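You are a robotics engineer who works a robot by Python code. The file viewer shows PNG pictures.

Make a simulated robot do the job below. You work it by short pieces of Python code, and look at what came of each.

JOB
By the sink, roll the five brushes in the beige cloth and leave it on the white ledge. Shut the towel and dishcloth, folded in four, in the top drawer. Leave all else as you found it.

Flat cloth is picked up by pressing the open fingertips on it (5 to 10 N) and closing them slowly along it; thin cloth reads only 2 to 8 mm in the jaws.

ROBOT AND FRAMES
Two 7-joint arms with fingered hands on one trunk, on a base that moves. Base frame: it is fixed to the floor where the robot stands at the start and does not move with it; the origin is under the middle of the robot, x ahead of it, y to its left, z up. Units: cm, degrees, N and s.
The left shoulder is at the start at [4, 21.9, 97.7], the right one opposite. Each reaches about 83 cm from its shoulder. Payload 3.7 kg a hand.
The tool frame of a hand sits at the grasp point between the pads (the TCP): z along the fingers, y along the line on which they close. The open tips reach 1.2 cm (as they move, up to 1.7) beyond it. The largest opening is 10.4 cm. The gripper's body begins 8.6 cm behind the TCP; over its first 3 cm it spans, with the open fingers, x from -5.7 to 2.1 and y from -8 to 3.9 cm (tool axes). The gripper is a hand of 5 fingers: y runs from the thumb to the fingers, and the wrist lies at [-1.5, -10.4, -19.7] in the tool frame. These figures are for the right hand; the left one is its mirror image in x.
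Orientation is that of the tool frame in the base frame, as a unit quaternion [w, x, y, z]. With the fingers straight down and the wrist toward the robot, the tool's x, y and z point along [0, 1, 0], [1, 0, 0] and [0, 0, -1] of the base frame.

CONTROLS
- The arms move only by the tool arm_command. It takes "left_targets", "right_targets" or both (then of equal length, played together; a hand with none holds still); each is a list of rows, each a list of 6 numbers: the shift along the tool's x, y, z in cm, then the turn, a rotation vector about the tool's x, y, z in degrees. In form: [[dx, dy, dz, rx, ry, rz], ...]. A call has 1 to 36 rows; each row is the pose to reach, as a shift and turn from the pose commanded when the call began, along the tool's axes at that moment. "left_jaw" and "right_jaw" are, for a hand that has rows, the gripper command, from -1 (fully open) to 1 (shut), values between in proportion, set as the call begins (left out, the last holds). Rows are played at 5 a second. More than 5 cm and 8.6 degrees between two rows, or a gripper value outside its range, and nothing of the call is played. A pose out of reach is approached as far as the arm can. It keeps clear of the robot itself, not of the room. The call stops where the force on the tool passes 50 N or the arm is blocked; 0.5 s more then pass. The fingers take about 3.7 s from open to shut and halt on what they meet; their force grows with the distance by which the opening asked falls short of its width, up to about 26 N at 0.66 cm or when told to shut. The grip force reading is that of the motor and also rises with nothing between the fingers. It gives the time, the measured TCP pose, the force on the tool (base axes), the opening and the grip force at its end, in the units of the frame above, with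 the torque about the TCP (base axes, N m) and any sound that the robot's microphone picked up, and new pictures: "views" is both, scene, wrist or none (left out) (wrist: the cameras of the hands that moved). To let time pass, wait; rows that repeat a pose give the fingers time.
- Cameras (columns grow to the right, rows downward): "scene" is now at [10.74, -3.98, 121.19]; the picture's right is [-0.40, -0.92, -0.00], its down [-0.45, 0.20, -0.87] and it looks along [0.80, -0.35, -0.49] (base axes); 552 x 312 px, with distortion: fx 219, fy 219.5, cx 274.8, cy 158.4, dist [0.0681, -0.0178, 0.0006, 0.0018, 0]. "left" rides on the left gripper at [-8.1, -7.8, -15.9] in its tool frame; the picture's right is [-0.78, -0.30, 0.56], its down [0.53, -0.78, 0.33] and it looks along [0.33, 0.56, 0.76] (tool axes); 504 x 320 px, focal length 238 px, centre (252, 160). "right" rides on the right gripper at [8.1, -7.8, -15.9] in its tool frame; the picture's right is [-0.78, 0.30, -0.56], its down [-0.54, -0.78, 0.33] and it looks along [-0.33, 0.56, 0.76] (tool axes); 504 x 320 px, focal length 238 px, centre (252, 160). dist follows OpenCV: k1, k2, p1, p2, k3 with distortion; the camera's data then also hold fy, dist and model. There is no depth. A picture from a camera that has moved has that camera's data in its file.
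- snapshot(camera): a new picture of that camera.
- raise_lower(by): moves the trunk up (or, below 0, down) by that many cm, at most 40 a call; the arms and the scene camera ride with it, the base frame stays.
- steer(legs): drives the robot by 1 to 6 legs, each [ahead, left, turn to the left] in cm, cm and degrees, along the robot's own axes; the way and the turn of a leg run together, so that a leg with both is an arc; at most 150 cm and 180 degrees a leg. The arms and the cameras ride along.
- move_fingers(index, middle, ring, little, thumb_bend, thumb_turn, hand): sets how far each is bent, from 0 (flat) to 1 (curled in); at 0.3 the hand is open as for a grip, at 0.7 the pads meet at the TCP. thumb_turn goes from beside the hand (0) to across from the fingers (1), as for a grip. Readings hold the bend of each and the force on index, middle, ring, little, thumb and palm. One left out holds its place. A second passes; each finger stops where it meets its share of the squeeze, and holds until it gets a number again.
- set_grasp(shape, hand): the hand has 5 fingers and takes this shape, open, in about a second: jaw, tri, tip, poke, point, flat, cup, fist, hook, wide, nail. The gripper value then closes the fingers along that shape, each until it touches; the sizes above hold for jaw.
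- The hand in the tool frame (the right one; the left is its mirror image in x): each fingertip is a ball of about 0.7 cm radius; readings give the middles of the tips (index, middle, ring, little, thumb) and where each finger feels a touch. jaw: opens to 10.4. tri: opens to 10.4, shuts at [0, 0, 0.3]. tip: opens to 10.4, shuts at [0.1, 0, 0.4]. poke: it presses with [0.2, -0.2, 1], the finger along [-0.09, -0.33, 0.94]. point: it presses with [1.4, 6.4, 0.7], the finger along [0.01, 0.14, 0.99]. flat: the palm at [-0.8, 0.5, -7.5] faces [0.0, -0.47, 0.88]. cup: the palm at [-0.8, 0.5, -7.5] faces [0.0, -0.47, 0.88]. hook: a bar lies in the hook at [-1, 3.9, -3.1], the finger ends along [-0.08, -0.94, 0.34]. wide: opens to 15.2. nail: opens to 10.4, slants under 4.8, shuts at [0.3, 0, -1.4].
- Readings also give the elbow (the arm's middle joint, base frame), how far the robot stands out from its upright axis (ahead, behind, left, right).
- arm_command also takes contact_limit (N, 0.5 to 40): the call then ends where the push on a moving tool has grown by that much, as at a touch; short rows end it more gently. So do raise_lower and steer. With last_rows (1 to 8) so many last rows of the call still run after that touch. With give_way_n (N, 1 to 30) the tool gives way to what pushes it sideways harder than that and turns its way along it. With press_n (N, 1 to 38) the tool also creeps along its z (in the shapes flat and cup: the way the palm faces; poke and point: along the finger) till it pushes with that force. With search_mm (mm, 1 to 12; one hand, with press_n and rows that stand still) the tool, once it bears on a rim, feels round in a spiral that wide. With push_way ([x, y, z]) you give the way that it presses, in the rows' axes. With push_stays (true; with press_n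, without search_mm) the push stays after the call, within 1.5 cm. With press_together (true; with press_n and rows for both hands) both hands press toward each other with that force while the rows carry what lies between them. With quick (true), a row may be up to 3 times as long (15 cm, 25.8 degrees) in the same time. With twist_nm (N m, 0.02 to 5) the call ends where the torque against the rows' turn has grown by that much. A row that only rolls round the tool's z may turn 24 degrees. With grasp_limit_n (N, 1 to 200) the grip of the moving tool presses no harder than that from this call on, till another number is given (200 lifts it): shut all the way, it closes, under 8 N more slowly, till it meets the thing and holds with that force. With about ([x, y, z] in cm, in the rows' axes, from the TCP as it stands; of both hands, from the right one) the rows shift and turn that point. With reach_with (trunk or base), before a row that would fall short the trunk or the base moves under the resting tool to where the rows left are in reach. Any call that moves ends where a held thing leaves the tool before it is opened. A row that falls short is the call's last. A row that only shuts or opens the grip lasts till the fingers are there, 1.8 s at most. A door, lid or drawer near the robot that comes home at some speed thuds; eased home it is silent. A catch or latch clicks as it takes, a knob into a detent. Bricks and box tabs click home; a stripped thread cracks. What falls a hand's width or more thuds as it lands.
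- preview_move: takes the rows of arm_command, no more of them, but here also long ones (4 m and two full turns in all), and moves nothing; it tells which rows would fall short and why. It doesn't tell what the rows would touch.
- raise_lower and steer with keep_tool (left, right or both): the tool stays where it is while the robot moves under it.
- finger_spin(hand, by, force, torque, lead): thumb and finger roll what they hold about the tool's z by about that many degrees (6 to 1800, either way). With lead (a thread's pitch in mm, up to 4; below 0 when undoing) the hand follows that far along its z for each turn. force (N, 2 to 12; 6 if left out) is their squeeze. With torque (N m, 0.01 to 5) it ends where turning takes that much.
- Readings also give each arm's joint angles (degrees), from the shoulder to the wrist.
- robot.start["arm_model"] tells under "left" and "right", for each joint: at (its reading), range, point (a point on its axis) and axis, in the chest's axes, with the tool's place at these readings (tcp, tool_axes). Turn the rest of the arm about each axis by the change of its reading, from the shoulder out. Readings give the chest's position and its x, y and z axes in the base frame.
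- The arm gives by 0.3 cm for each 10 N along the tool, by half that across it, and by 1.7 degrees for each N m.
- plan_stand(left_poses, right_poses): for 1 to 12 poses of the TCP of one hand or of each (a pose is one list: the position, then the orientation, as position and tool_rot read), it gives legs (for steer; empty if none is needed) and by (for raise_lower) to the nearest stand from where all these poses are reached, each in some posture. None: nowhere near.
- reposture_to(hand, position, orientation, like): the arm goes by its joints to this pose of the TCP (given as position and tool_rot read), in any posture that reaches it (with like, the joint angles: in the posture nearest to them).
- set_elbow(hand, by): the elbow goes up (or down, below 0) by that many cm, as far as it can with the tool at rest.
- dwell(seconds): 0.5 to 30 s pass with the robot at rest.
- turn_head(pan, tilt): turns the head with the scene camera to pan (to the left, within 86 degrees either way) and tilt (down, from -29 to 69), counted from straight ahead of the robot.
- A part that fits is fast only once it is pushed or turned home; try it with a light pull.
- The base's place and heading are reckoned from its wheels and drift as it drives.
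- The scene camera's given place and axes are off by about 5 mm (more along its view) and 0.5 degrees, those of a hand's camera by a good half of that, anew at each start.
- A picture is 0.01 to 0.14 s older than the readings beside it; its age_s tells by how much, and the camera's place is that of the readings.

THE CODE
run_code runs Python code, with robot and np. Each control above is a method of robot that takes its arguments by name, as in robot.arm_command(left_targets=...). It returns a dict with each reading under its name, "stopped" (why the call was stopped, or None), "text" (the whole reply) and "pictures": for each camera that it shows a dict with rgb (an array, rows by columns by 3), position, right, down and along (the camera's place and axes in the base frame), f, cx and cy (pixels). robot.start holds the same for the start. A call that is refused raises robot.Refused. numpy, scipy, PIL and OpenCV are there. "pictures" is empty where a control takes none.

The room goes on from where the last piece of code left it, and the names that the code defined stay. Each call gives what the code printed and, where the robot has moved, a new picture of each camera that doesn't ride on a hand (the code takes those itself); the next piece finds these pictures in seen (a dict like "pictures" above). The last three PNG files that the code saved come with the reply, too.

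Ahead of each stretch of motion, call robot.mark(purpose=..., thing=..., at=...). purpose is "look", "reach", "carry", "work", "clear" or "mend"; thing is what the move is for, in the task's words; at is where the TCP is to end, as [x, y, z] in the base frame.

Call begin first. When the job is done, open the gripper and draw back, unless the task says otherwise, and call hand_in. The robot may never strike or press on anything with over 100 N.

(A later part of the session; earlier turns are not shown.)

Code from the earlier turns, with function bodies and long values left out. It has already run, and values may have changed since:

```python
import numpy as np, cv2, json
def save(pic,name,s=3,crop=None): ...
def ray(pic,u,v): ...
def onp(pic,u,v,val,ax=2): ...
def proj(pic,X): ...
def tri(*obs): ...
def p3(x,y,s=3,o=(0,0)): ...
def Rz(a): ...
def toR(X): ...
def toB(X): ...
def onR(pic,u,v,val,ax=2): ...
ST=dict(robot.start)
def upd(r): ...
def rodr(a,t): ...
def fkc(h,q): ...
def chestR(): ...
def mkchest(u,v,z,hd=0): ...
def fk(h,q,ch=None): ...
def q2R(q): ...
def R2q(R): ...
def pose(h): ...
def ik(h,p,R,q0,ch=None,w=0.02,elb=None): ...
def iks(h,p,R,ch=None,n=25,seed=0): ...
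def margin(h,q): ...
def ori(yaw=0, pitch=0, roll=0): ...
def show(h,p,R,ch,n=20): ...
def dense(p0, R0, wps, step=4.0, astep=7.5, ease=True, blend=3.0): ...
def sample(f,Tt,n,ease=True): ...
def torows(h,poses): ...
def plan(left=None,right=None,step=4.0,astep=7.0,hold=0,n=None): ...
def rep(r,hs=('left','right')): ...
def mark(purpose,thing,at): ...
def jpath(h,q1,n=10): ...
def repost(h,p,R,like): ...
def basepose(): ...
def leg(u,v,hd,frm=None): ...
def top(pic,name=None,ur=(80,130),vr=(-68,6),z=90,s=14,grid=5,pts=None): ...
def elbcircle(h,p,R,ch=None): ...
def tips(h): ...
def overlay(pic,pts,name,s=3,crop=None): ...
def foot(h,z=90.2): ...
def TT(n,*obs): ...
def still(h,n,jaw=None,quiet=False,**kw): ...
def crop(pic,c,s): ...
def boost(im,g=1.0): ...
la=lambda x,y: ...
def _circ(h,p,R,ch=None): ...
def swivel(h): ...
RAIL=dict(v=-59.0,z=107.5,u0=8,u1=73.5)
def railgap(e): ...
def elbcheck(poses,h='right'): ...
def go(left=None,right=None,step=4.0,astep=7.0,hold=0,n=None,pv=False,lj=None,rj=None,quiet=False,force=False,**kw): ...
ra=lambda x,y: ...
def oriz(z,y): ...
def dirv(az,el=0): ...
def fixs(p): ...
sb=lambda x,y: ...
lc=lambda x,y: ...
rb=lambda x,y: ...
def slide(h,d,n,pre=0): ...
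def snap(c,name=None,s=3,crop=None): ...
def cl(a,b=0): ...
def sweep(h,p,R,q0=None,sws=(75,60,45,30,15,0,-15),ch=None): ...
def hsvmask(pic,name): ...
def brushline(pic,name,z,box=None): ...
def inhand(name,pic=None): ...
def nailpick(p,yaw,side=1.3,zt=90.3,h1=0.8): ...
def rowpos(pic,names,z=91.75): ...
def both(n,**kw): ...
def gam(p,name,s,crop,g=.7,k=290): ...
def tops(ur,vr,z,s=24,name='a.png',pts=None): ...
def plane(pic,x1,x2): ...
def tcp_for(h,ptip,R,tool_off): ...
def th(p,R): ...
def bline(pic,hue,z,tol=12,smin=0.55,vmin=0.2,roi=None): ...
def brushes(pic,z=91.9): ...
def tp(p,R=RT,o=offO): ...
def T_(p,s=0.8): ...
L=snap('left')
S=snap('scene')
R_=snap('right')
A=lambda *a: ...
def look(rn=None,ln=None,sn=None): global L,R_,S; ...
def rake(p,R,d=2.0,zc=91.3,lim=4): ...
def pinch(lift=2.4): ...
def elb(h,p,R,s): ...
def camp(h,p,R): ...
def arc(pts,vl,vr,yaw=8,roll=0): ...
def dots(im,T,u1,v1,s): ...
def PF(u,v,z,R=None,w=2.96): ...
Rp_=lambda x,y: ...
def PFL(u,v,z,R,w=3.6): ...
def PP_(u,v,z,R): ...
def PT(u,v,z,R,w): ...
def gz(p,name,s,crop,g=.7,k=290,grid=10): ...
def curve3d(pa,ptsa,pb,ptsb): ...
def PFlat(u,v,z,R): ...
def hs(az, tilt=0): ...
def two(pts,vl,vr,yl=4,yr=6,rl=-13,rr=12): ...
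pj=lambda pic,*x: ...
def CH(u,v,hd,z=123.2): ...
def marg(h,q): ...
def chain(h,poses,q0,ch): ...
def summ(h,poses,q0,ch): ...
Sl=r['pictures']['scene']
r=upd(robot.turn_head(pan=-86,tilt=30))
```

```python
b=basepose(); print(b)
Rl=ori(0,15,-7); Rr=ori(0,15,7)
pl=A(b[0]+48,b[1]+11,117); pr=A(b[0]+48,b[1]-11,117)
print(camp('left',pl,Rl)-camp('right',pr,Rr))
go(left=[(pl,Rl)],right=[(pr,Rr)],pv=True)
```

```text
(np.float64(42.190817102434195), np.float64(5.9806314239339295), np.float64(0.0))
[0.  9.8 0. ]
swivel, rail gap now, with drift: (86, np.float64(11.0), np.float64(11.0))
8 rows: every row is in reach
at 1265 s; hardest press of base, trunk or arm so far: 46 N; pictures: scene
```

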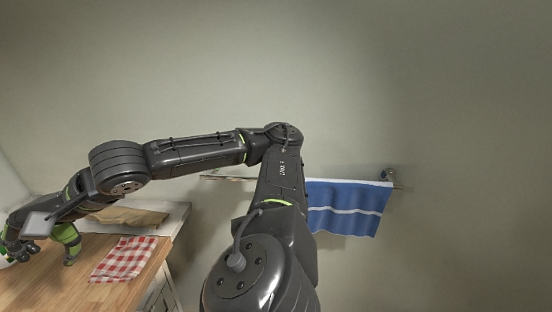

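```python
mark('reach','towel',A(17.5,-50,117))
go(left=[(pl,Rl)],right=[(pr,Rr)],lj=0.1,rj=0.1,step=4.5)
l1=leg(31,5,-12); l2=leg(28,-2,-90,frm=(31,5,-12)); print(l1,l2)
r=upd(robot.steer(legs=[l1,l2])); print(r['stopped'],basepose(),ST['stands out'])
r=upd(robot.turn_head(pan=0,tilt=35)); look()
gz(S,'a.png',2.5,(0,0,552,312),grid=50); gz(L,'b.png',2,(0,0,504,320),grid=50); gz(R_,'c.png',2,(0,0,504,320),grid=50)
```

```text
t 1267.4 stopped: None
  left [ 90.2  16.9 117. ] z [0.26, -0.12, -0.96] yaw 0 F [-2.3  0.3 -0.3] w 4.44 gf 0.0 ff [0.0, 0.0, 0.0, 0.1, 0.1, 0.0] elb [ 69.5  49.2 127.4] q [ 99.  46. -79. 127.  56. -86.  82.]
  right [ 90.2  -5.  117. ] z [0.25, 0.12, -0.96] yaw 0 F [-0.2 -0.   0.9] w 4.66 gf 0.0 ff [0.0, 0.0, 0.0, 0.0, 0.0, 0.0] elb [ 71.5 -35.4 121.2] q [ 83.  41. -60. 127.  50. -97.  74.]
[-11.05, -2.15, -12.0] [3.84, -7.29, -78.0]
None (np.float64(28.244979948212155), np.float64(-1.4543753728296112), np.float64(-88.7)) [54.0, 29.0, 50.0, 49.0]
at 1274 s; hardest press of base, trunk or arm so far: 46 N; pictures: scene, a.png, b.png, c.png
```

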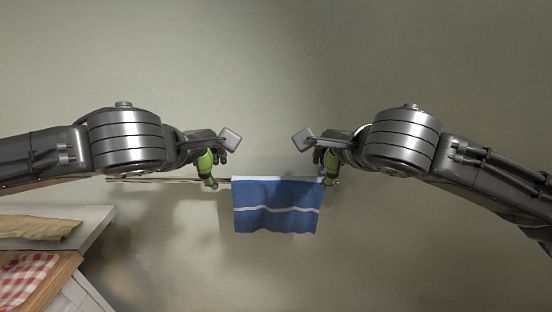

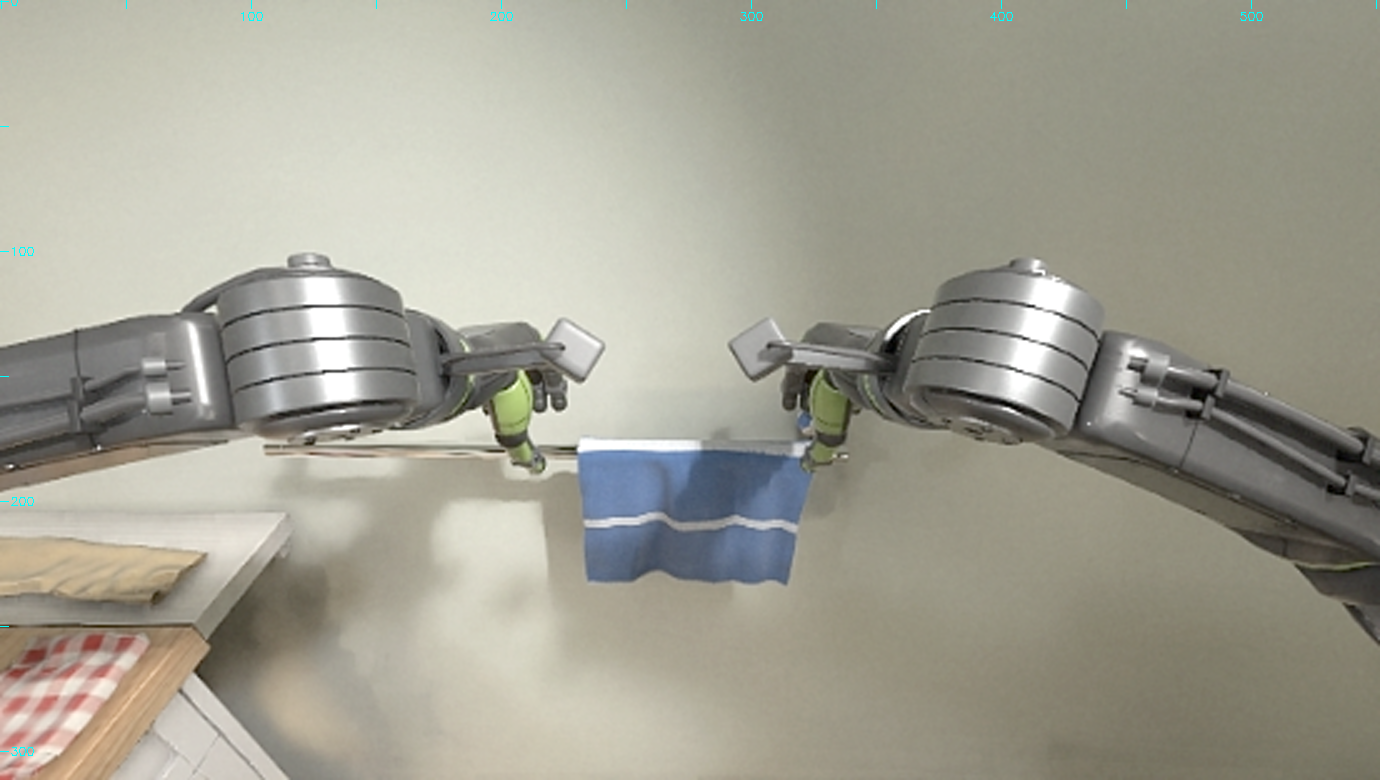

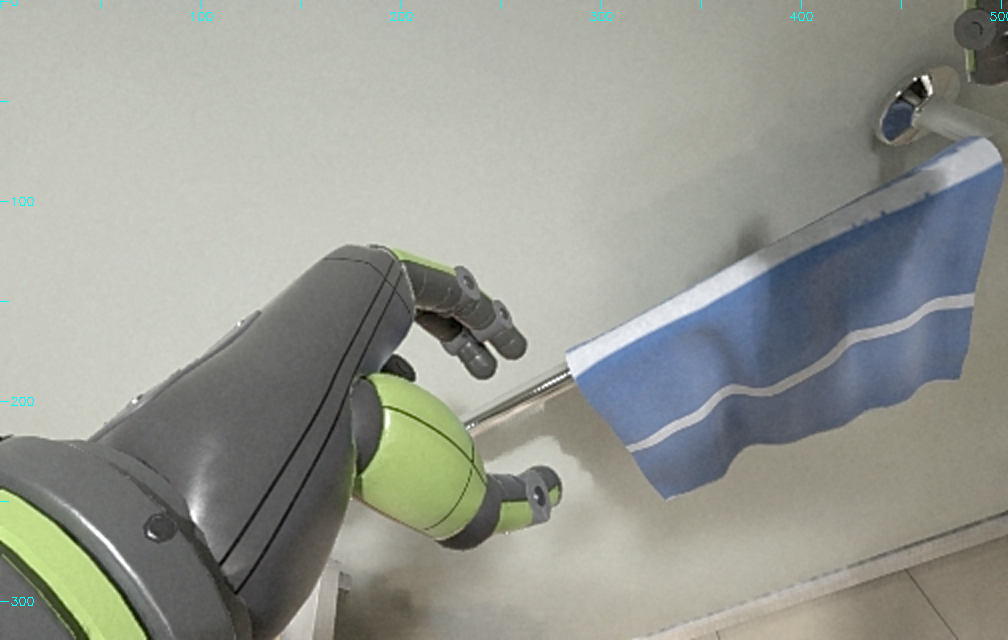

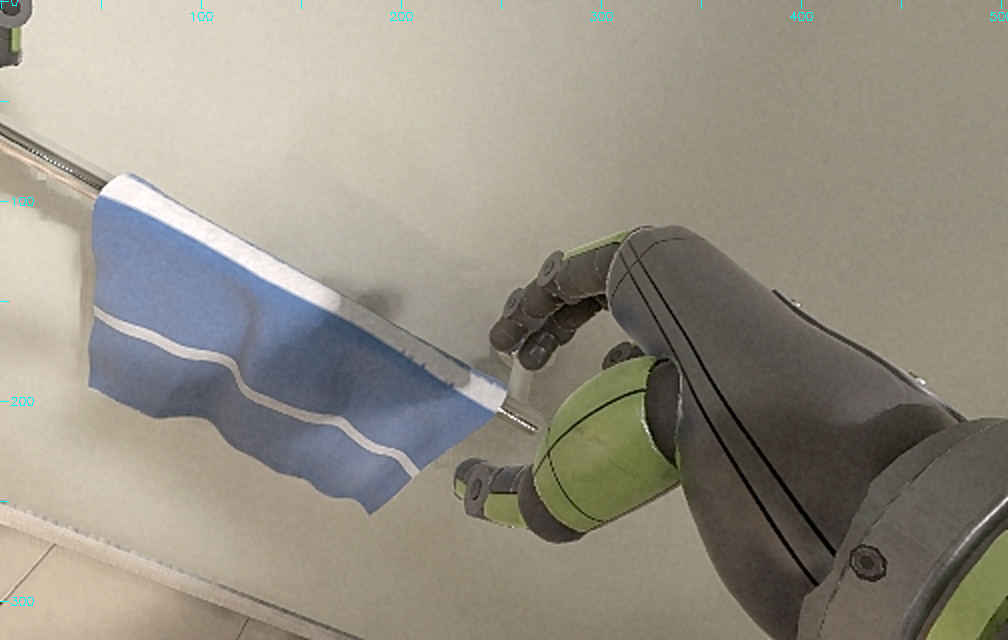

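```python
from PIL import Image
def multi(items,name,cols=2):
    ims=[]
    for pic,s,crop in items:
        gz(pic,'_t.png',s,crop); ims.append(Image.open('_t.png').copy())
    w=max(i.width for i in ims); h=max(i.height for i in ims); rows=(len(ims)+cols-1)//cols
    M=Image.new('RGB',(w*cols,h*rows))
    for k,i in enumerate(ims): M.paste(i,((k%cols)*w,(k//cols)*h))
    import os; os.remove('_t.png'); M.save(name)
multi([(L,10,(260,150,320,210)),(R_,10,(25,65,85,125)),(L,8,(430,25,504,100)),(R_,10,(220,165,280,225))],'a.png')
gz(S,'b.png',10,(215,155,345,245))
```

```text
at 1274 s; hardest press of base, trunk or arm so far: 46 N; pictures: a.png, b.png
```

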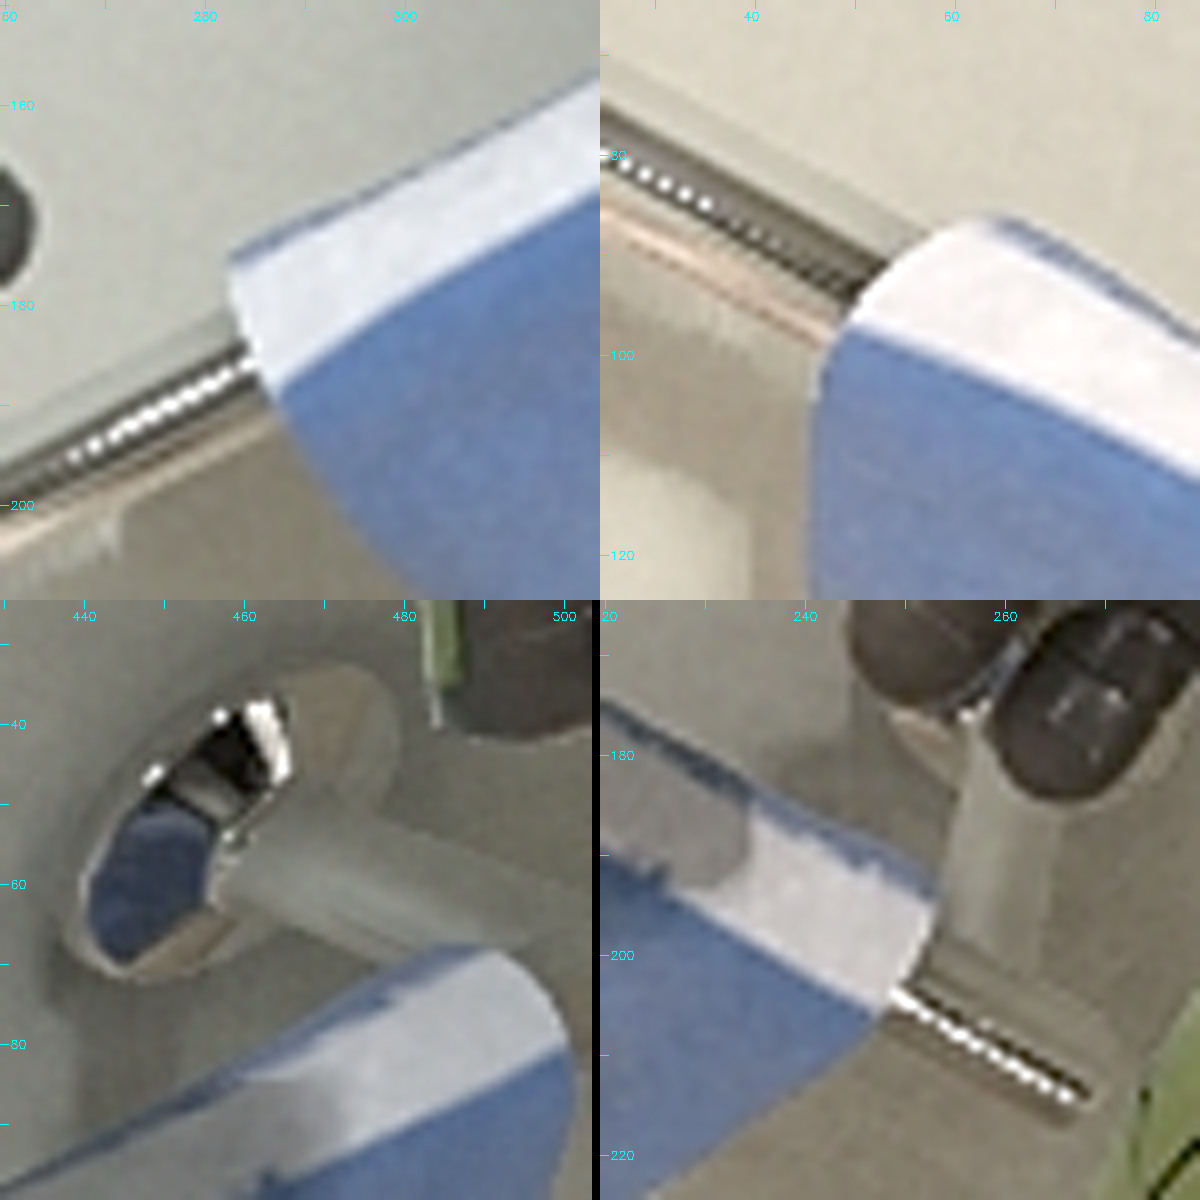

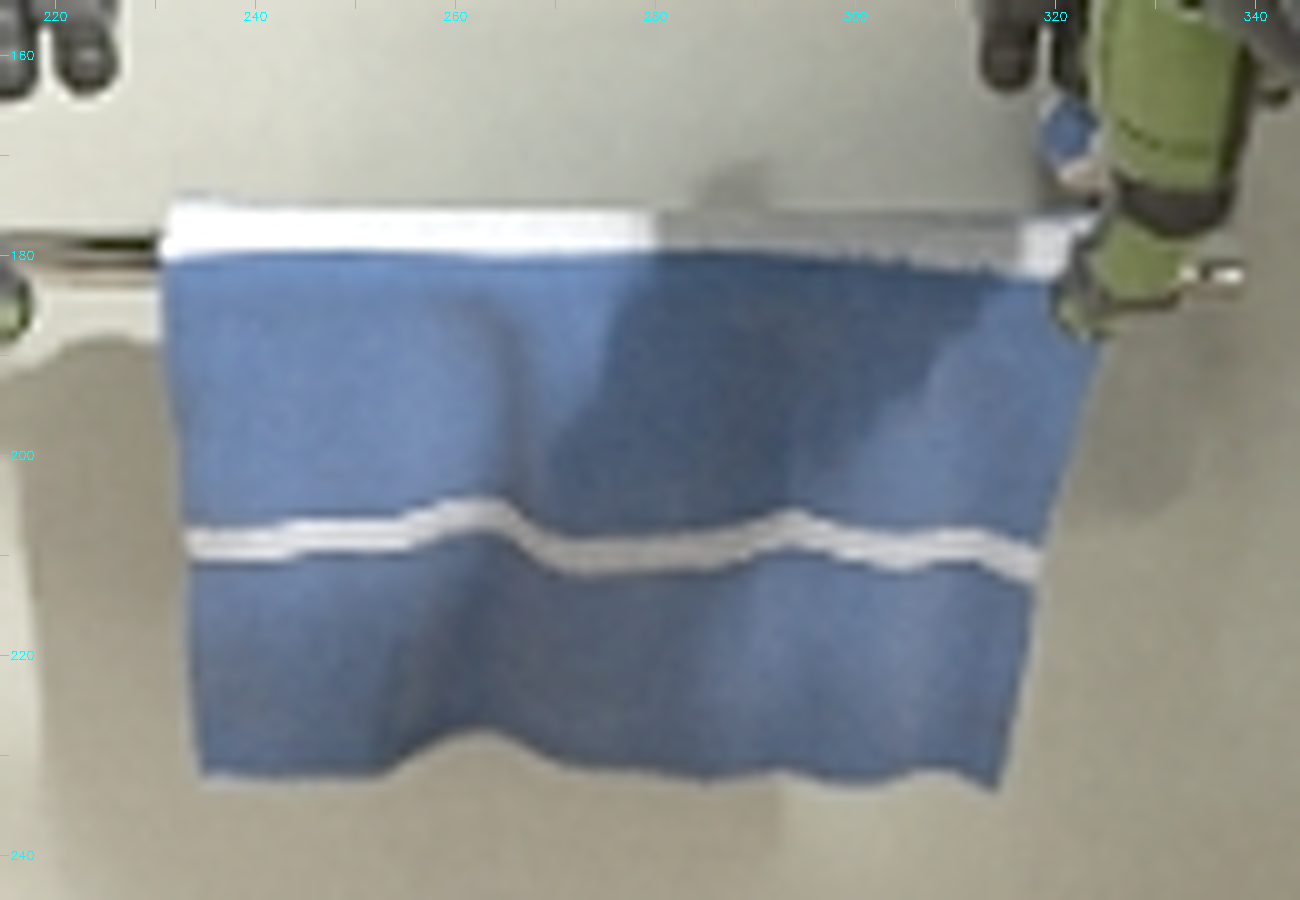

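```python
TT('L stripe near',(L,287.3,188.5),(R_,49.2,96.8),(S,230.5,181.3))
TT('L stripe far',(L,282.6,176.5),(R_,62.3,86.8),(S,231.8,174.6))
TT('R stripe near',(L,500.3,80.3),(R_,248,206))
TT('R stripe far',(L,489.5,68.2),(R_,253,195))
TT('L mid stripe',(L,315.5,224),(R_,46,156.3),(S,233.2,209))
TT('R mid stripe',(L,486.5,149),(R_,208,236.3),(S,318.3,211))
TT('L hem',(L,333,249.5),(R_,44,193),(S,234.5,232.2))
TT('R hem',(L,480.5,189),(R_,185,257),(S,314.3,233.5))
TT('rose',(L,458,53),(R_,260.5,173))
print(pose('left')[0],pose('right')[0])
print('rail end',onR(R_,268.5,212.5,107.3), 'rail left', onR(R_,25,80.5,107.3), onR(L,260,198,107.3))
print('ledge corner',onR(S,115.5,205,91),'counter corner',onR(S,82,255,91))
```

```text
L stripe near [ 39.6 -56.5 108.6] [0.23, 0.08, 0.2]
L stripe far [ 39.4 -57.8 109.5] [0.15, 0.05, 0.14]
R stripe near [ 14.7 -57.7 107.2] [0.06, 0.06]
R stripe far [ 14.8 -59.  108.2] [0.07, 0.07]
L mid stripe [ 39.8 -56.1  98.6] [0.37, 0.14, 0.23]
R mid stripe [ 16.  -56.6  97.6] [0.12, 0.11, 0.01]
L hem [ 40.6 -56.2  88.1] [0.38, 0.13, 0.25]
R hem [ 16.1 -56.5  87.8] [0.17, 0.09, 0.08]
rose [ 14.3 -63.8 108. ] [0.02, 0.02]
[ 40.4 -49.7 117. ] [ 18.4 -50.3 117. ]
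rail end [ 11.5 -58.3 107.3] rail left [ 43.5 -57.9 107.3] [ 43.8 -58.3 107.3]
ledge corner [ 80.7 -64.   91. ] counter corner [ 78.5 -46.8  91. ]
at 1274 s; hardest press of base, trunk or arm so far: 46 N; pictures: none, as the robot has not moved
```

```python
L0,R0_,S0=L,R_,S
Rl=ori(-90,18,-7); Rr=ori(-90,18,7)
cl=A(37.3,-58.0,107.4); cr=A(17.5,-58.2,107.4)
def onrail(c,R,h): return c-R[:,2]*(0.35+h)
mark('reach','towel',onrail(cr,Rr,0))
RAIL_chk=dict(RAIL)
go(left=[(onrail(cl,Rl,4.5),Rl,2.5)],right=[(onrail(cr,Rr,4.5),Rr,2.5)],contact_limit=6)
look()
import cv2
def over(pic,pts,name,s=2,crop=(0,0,504,320)):
    gz(pic,name,s,crop,grid=10 if s>4 else 50); im=np.array(Image.open(name).convert('RGB'))
    for P in pts:
        x,y=pj(pic,*P); cv2.drawMarker(im,(int((x+.5-crop[0])*s),int((y+.5-crop[1])*s)),(255,0,0),cv2.MARKER_CROSS,14,1)
    Image.fromarray(im).save(name)
railpts=[A(u,-58.1,107.4) for u in range(10,50,2)]
over(L,list(tips('left'))+railpts,'a.png',5,(150,110,370,290)); over(R_,list(tips('right'))+railpts,'b.png',5,(130,110,350,290))
```

```text
t 1278.4 stopped: None
  left [ 37.7 -56.6 112. ] z [-0.12, -0.31, -0.94] yaw -90 F [ 0.6  2.1 -0.3] w 4.44 gf 0.1 ff [0.0, 0.1, 0.1, 0.1, 0.0, 0.0] elb [ 69.3 -31.  124.1] q [ 91.  39. -83. 116.  42. -76.  80.]
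  right [ 16.8 -56.7 112. ] z [0.12, -0.31, -0.94] yaw -90 F [-0.1  0.2  0.7] w 4.66 gf 0.1 ff [0.0, 0.0, 0.0, 0.0, 0.0, 0.1] elb [-13.2 -31.2 117.8] q [ 75.  42. -64. 119.  37. -84.  70.]
at 1278 s; hardest press of base, trunk or arm so far: 46 N; pictures: scene, a.png, b.png
```

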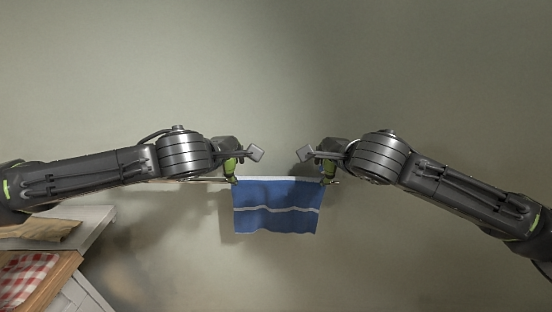

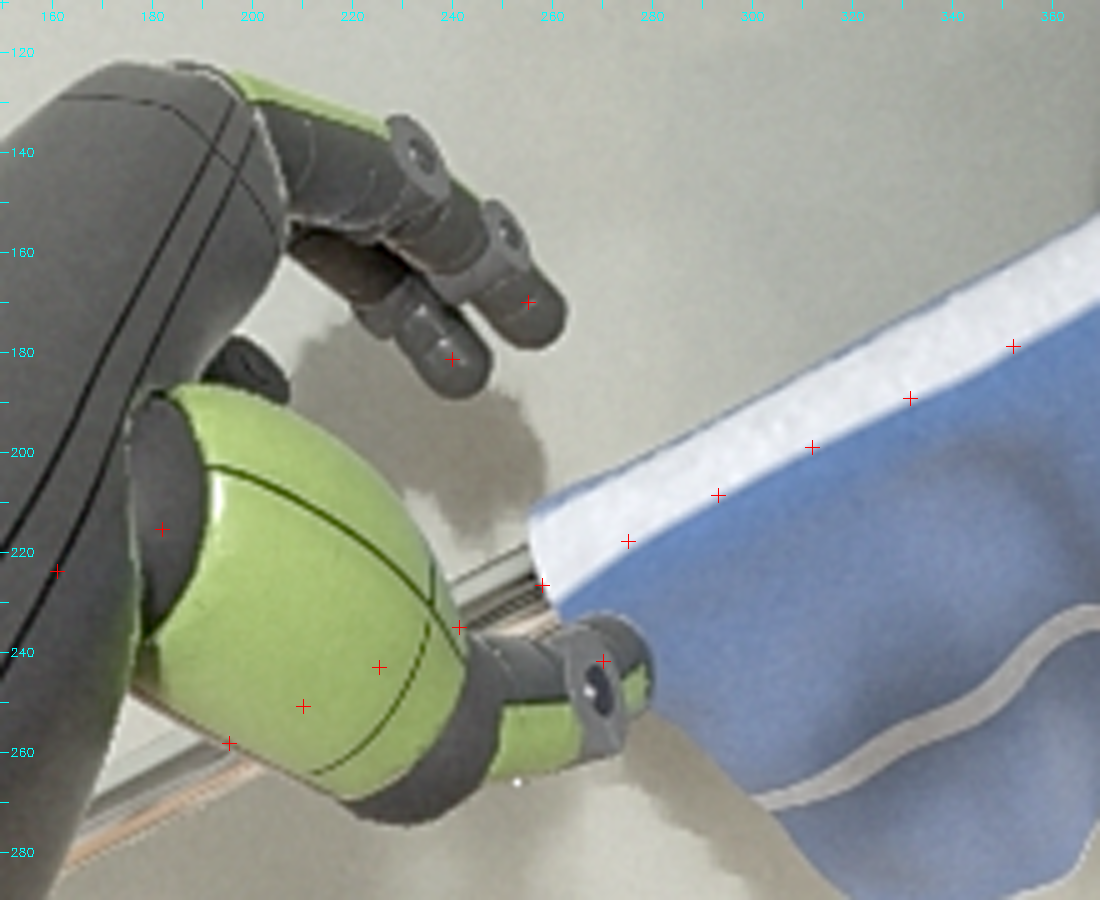

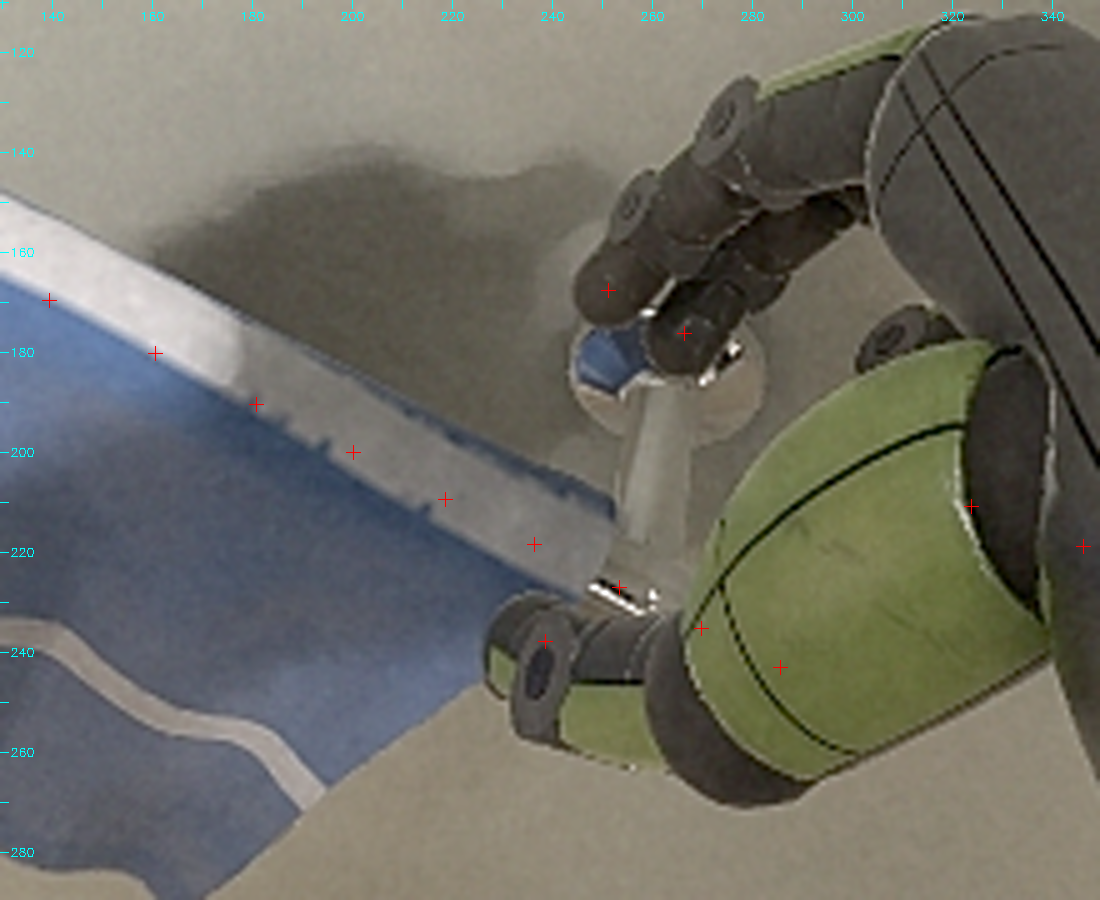

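```python
multi([(L,10,(235,195,295,255)),(R_,10,(0,85,60,145)),(L,10,(444,75,504,135)),(R_,10,(220,185,280,245))],'a.png')
gz(L,'b.png',2,(0,0,504,320),grid=50); gz(R_,'c.png',2,(0,0,504,320),grid=50)
```

```text
at 1278 s; hardest press of base, trunk or arm so far: 46 N; pictures: a.png, b.png, c.png
```

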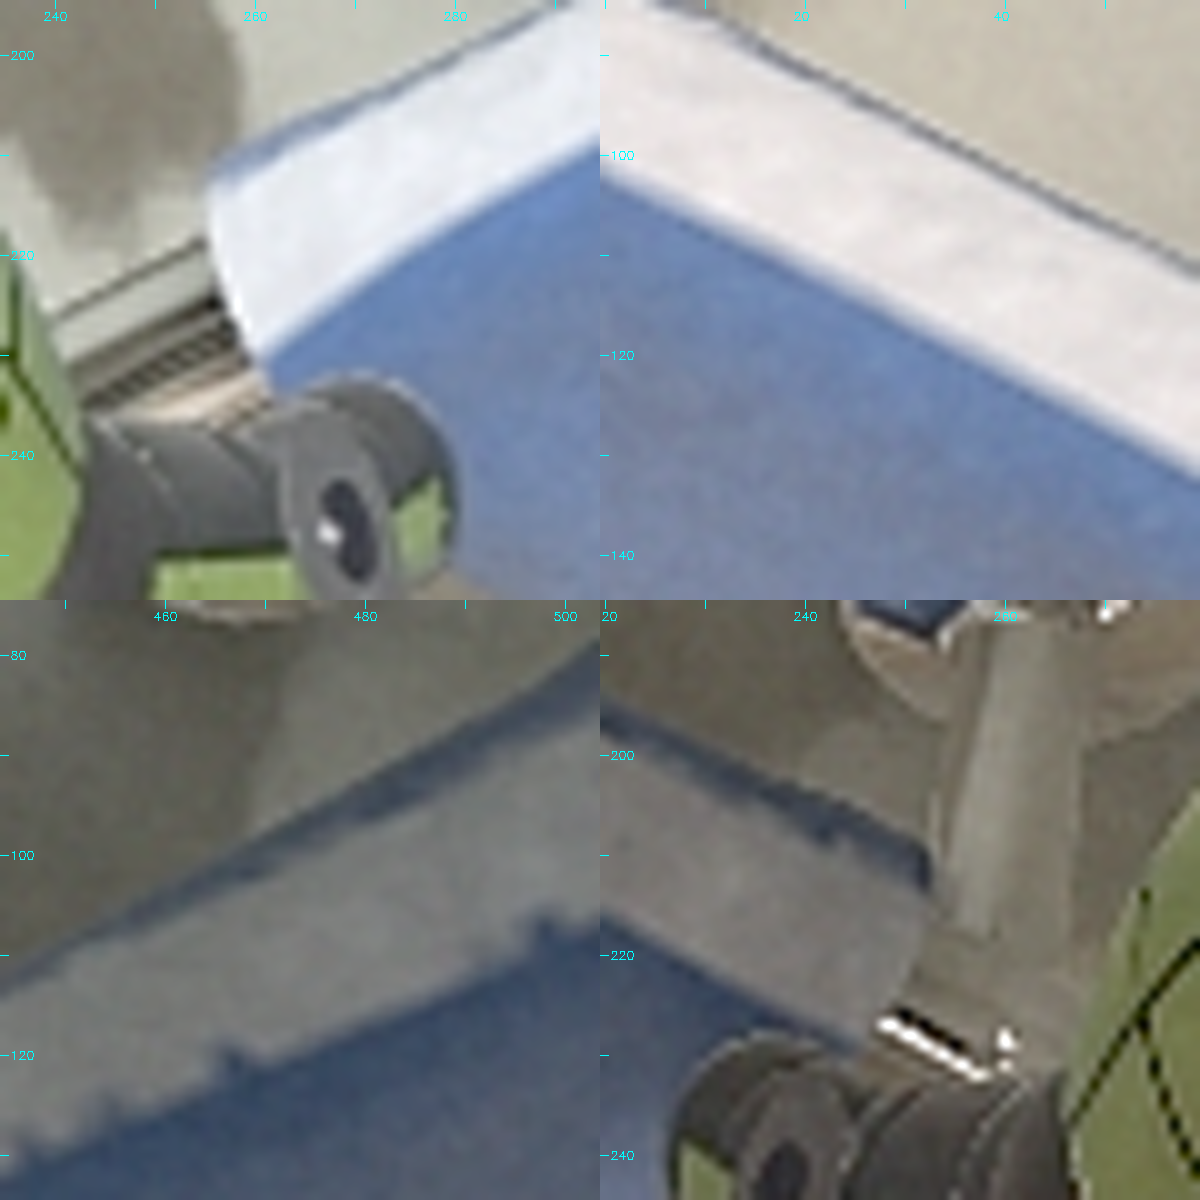

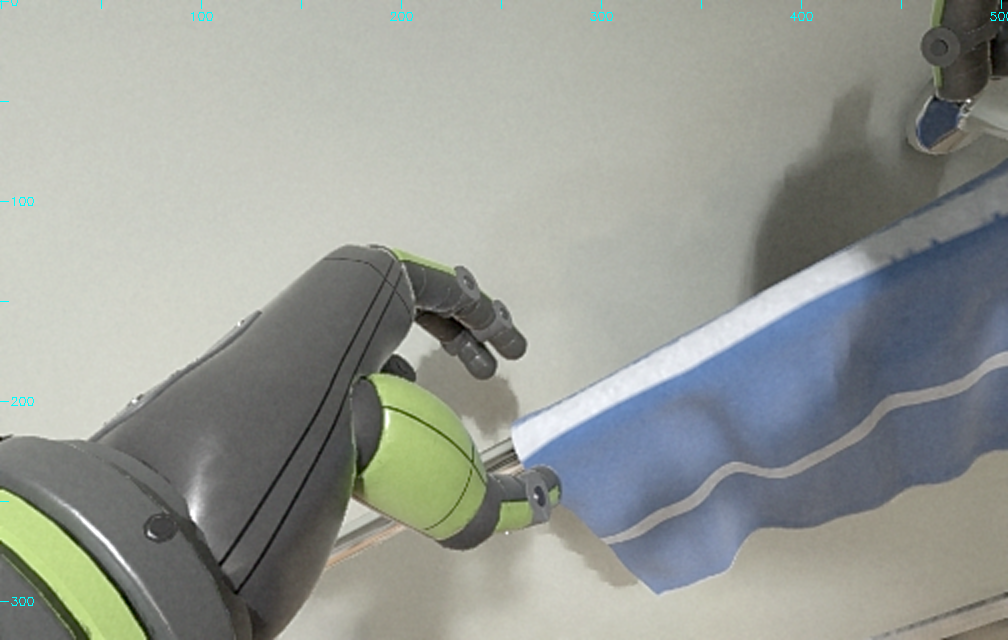

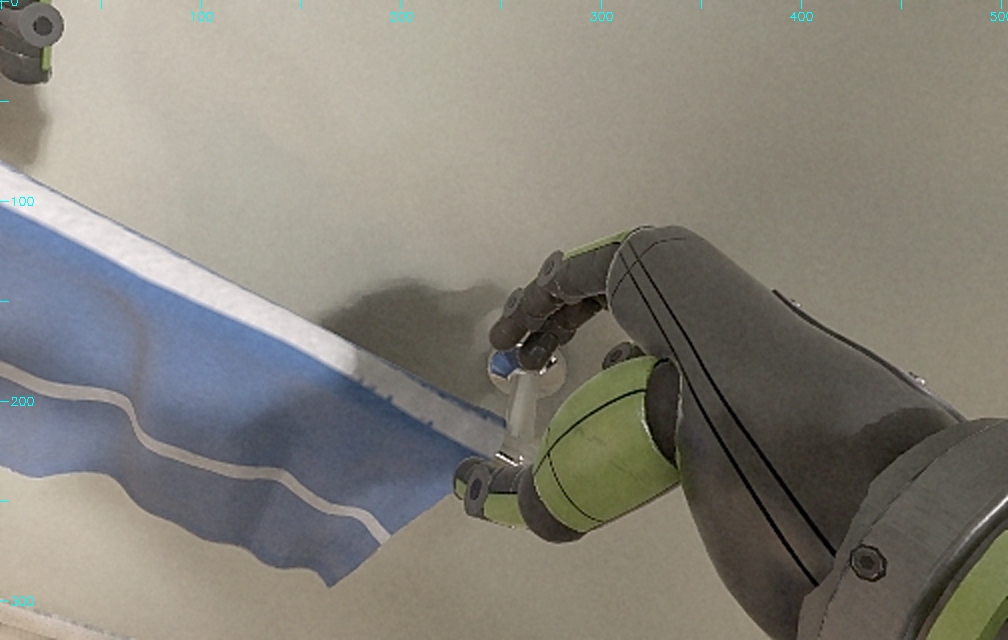

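```python
TT('L near (L0,L)',(L0,287.3,188.5),(L,260.8,231))
TT('L far (L0,L)',(L0,282.6,176.5),(L,255.2,213.3))
TT('L near (R0,L)',(R0_,49.2,96.8),(L,260.8,231))
TT('L far (R0,L)',(R0_,62.3,86.8),(L,255.2,213.3))
TT('R far (R0,R)',(R0_,253,195),(R_,252.7,214.5))
TT('R far (L0,R)',(L0,489.5,68.2),(R_,252.7,214.5))
TT('notch1',(L,466.5,120),(R_,194.5,197.5))
TT('notch2',(L,497.5,107),(R_,214.5,211))
TT('notch1b',(L,454.5,124),(R_,186,193.5))
TT('rose',(L,474,55),(R_,262.5,181))
```

```text
L near (L0,L) [ 39.6 -57.3 107.7] [0.03, 0.03]
L far (L0,L) [ 39.6 -59.  108.3] [0.0, 0.0]
L near (R0,L) [ 38.3 -54.8 110.7] [0.11, 0.11]
L far (R0,L) [ 38.3 -56.3 111.3] [0.11, 0.11]
R far (R0,R) [ 15.5 -57.4 109.8] [0.03, 0.03]
R far (L0,R) [ 14.5 -59.2 108. ] [0.12, 0.12]
notch1 [ 20.7 -57.6 108.1] [0.04, 0.04]
notch2 [ 18.4 -57.6 107.7] [0.09, 0.09]
notch1b [ 21.6 -57.6 108.2] [0.12, 0.12]
rose [ 13.2 -66.2 106.2] [0.17, 0.17]
at 1278 s; hardest press of base, trunk or arm so far: 46 N; pictures: none, as the robot has not moved
```

```python
cl=A(37.3,-58.3,107.2); cr=A(17.6,-58.35,107.2)
go(left=[(onrail(cl,Rl,0),Rl,1.0)],right=[(onrail(cr,Rr,0),Rr,1.0)],contact_limit=2.5)
look()
over(L,list(tips('left')),'a.png',5,(150,110,370,290)); over(R_,list(tips('right')),'b.png',5,(130,110,350,290))
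```

```text
t 1280.8 stopped: None
  left [ 37.4 -58.1 107.5] z [-0.12, -0.31, -0.94] yaw -90 F [0.5 2.1 0. ] w 4.44 gf 0.1 ff [0.0, 0.1, 0.1, 0.0, 0.1, 0.0] elb [ 68.6 -31.4 121.9] q [ 87.  38. -87. 112.  36. -72.  83.]
  right [ 17.6 -58.2 107.5] z [0.12, -0.31, -0.94] yaw -90 F [0.1 0.2 0.5] w 4.66 gf 0.2 ff [0.0, 0.1, 0.0, 0.0, 0.0, 0.0] elb [-12.6 -31.2 115.5] q [ 70.  41. -66. 116.  31. -79.  71.]
at 1281 s; hardest press of base, trunk or arm so far: 46 N; pictures: scene, a.png, b.png
```

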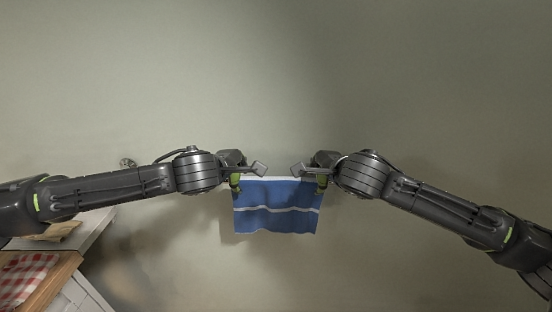

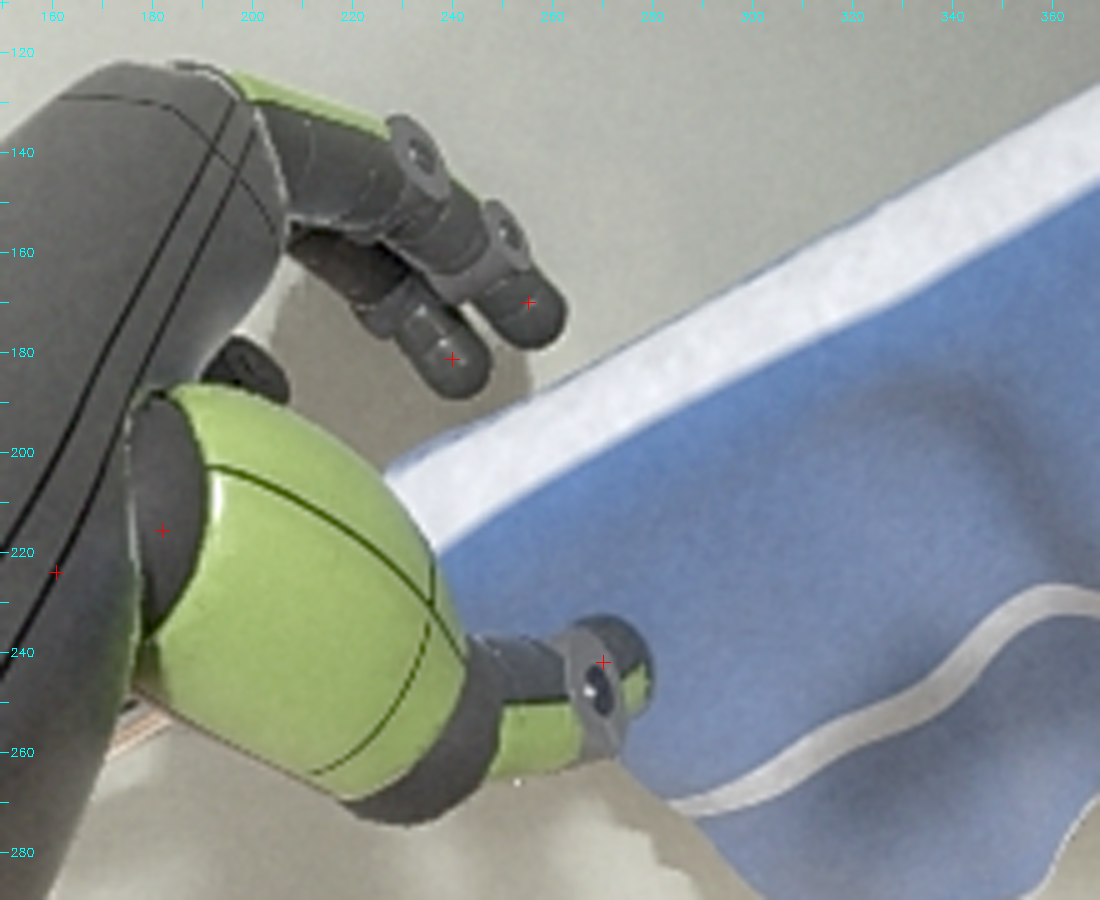

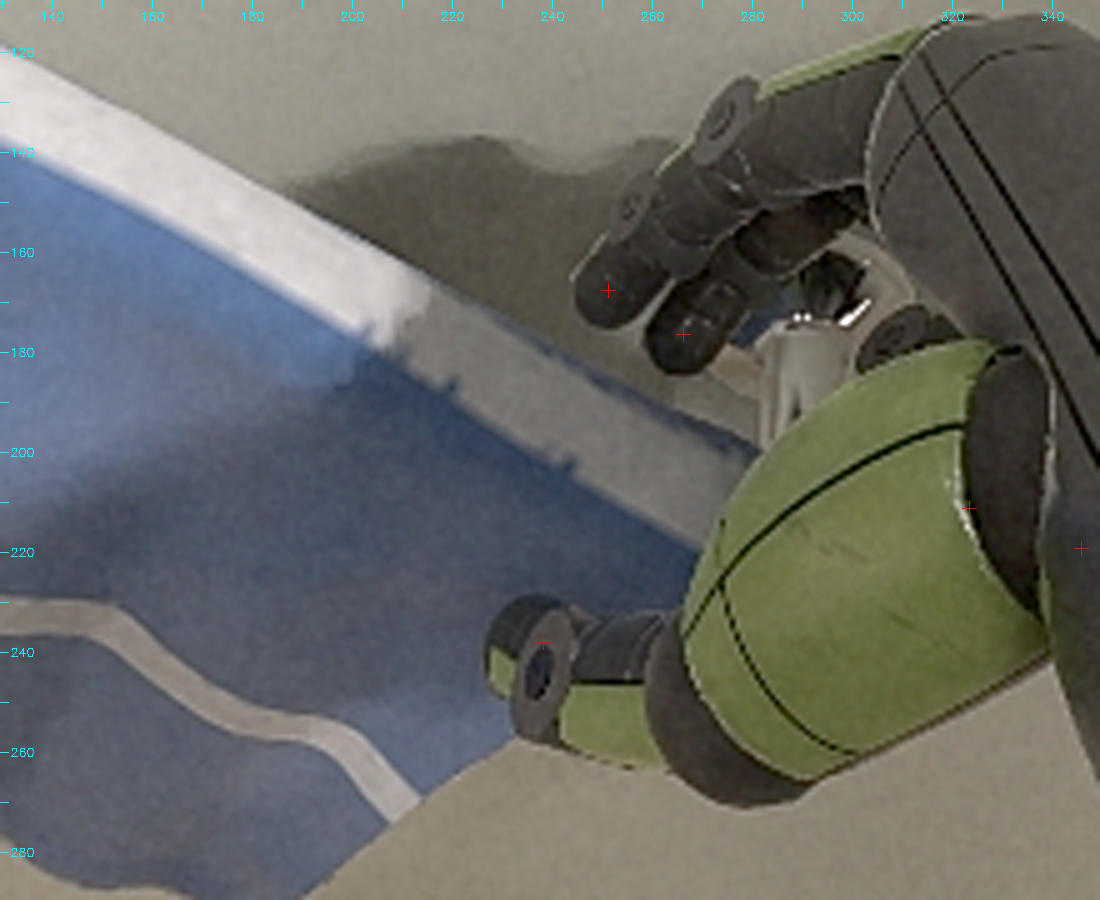

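```python
mark('work','towel',onrail(cr,Rr,0))
r=upd(robot.arm_command(left_targets=[[0]*6]*3,right_targets=[[0]*6]*3,left_jaw=1,right_jaw=1,grasp_limit_n=8)); rep(r,['left','right'])
print(r['left_fingertips'],r['right_fingertips'])
print([l for l in r['text'].split('\n') if 'touch' in l])
look()
over(L,list(tips('left')),'a.png',5,(150,110,370,290)); over(R_,list(tips('right')),'b.png',5,(130,110,350,290))
```

```text
t 1283.5 stopped: None
  left [ 37.4 -58.3 107.7] z [-0.12, -0.31, -0.94] yaw -90 F [-0.1 -1.5  2. ] w 1.24 gf 7.8 ff [0.0, 0.0, 0.0, 0.0, 0.0, 0.0] elb [ 68.6 -31.4 122. ] q [ 87.  38. -87. 112.  36. -72.  82.]
  right [ 17.6 -58.3 107.6] z [0.12, -0.31, -0.94] yaw -90 F [-0.4 -1.3  2.5] w 1.44 gf 8.0 ff [0.1, 0.1, 0.0, 0.1, 0.0, 0.0] elb [-12.6 -31.2 115.5] q [ 70.  41. -66. 116.  31. -79.  71.]
[[-0.89, 1.63, 0.52], [0.9, 1.6, 0.56], [2.5, -0.56, -6.44], [3.73, -0.48, -6.97], [0.02, -1.77, 0.44]] [[0.87, 1.66, 0.51], [-0.95, 1.76, 0.52], [-2.49, -0.55, -6.39], [-3.64, -0.68, -6.91], [-0.03, -1.8, 0.35]]
[]
at 1284 s; hardest press of base, trunk or arm so far: 46 N; pictures: scene, a.png, b.png
```

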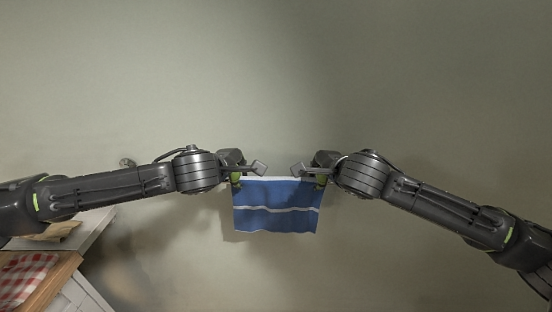

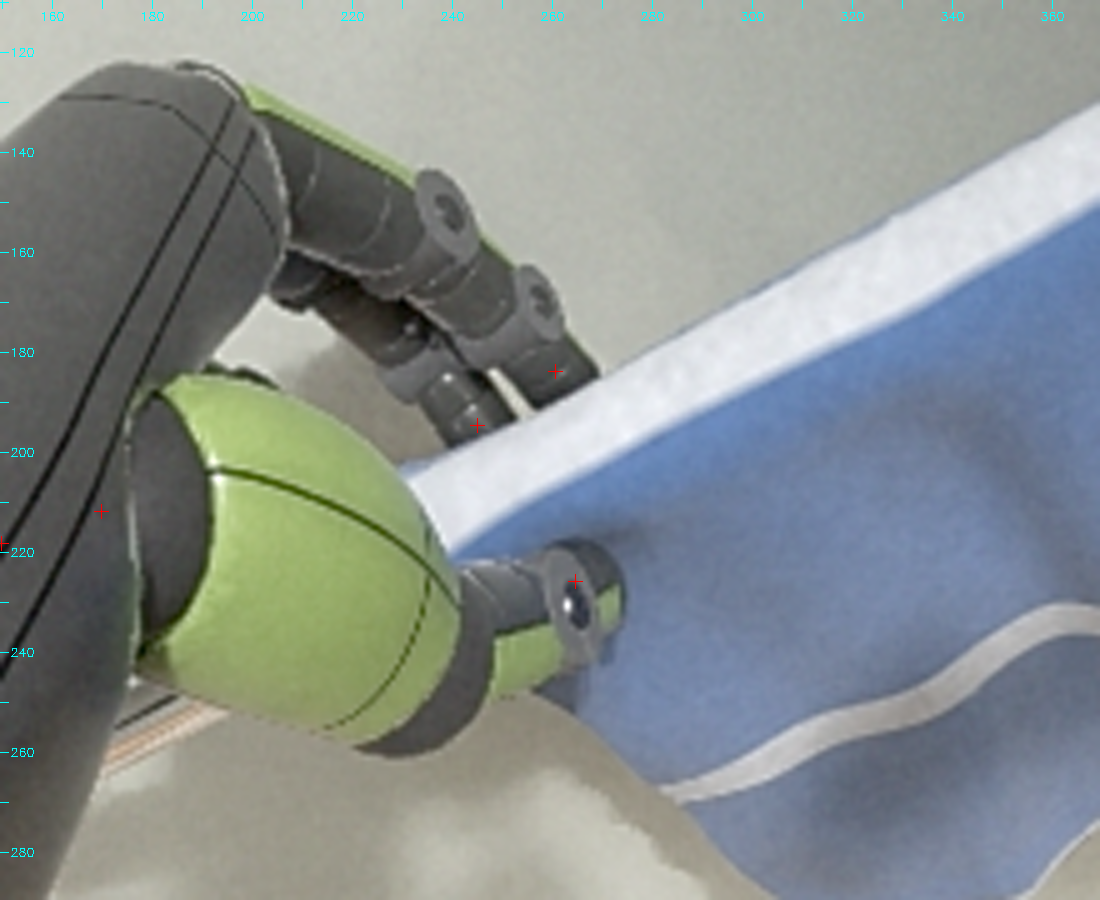

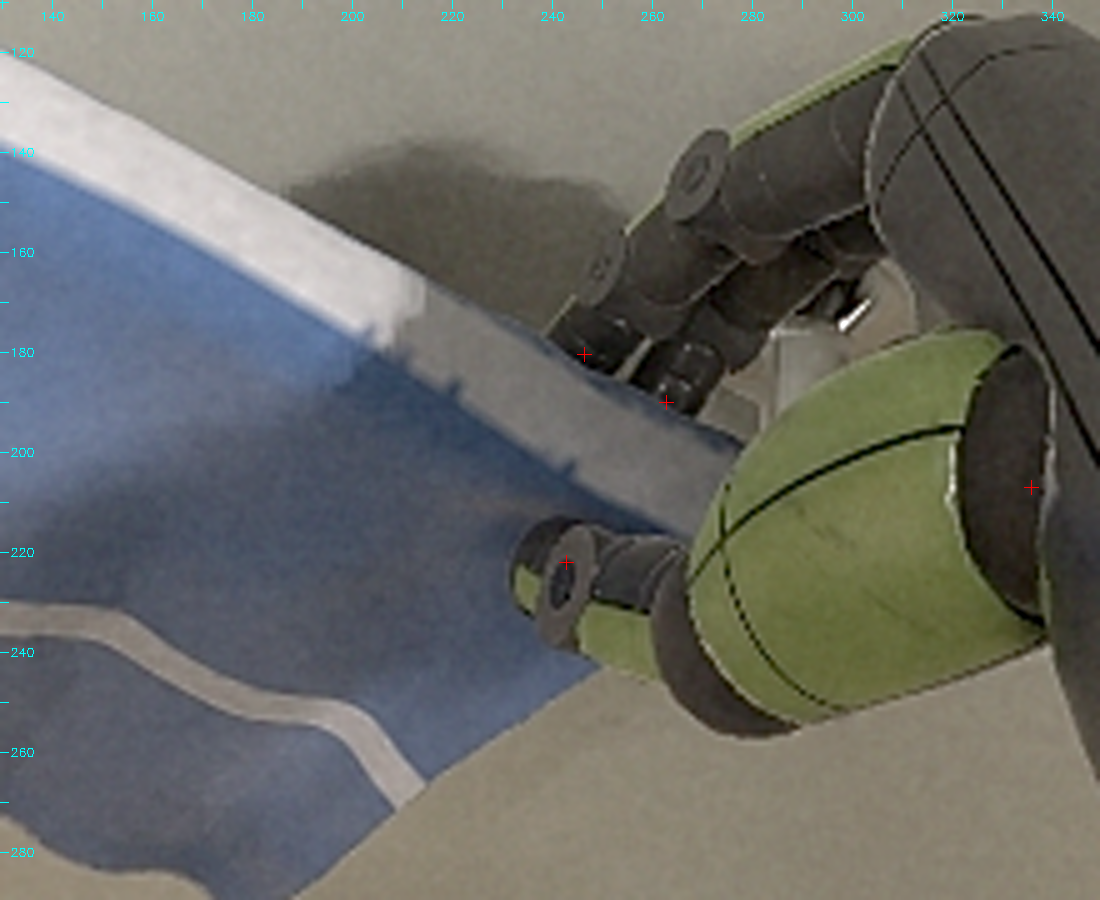

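```python
rows=[[0,0.012*i,-0.14*i,0,0,0] for i in range(1,17)]
r=upd(robot.arm_command(left_targets=rows,right_targets=rows,left_jaw=1,right_jaw=1,grasp_limit_n=11)); rep(r,['left','right'])
print(r['left_fingertips'],r['right_fingertips'])
look()
over(L,list(tips('left')),'a.png',5,(150,110,370,290)); over(R_,list(tips('right')),'b.png',5,(130,110,350,290))
```

```text
t 1287.7 stopped: None
  left [ 37.6 -57.7 109.7] z [-0.12, -0.31, -0.94] yaw -90 F [ 0.1  2.1 -0.3] w 0.76 gf 10.8 ff [0.0, 0.0, 0.0, 0.0, 0.0, 0.0] elb [ 68.9 -31.2 122.9] q [ 89.  38. -85. 114.  39. -74.  81.]
  right [ 17.3 -57.7 109.8] z [0.12, -0.31, -0.94] yaw -90 F [-0.1  0.2  0.4] w 0.64 gf 11.2 ff [0.1, 0.1, 0.1, 0.0, 0.0, 0.0] elb [-12.9 -31.2 117. ] q [ 74.  42. -66. 117.  35. -81.  71.]
[[-0.77, 0.79, 0.35], [0.71, 0.79, 0.3], [2.51, -0.59, -6.62], [3.75, -0.49, -7.07], [-0.14, -0.91, 0.08]] [[0.93, 0.98, 0.45], [-0.84, 0.86, 0.29], [-2.48, -0.37, -6.51], [-3.73, -0.62, -6.98], [0.11, -0.68, 0.25]]
at 1288 s; hardest press of base, trunk or arm so far: 46 N; pictures: scene, a.png, b.png
```

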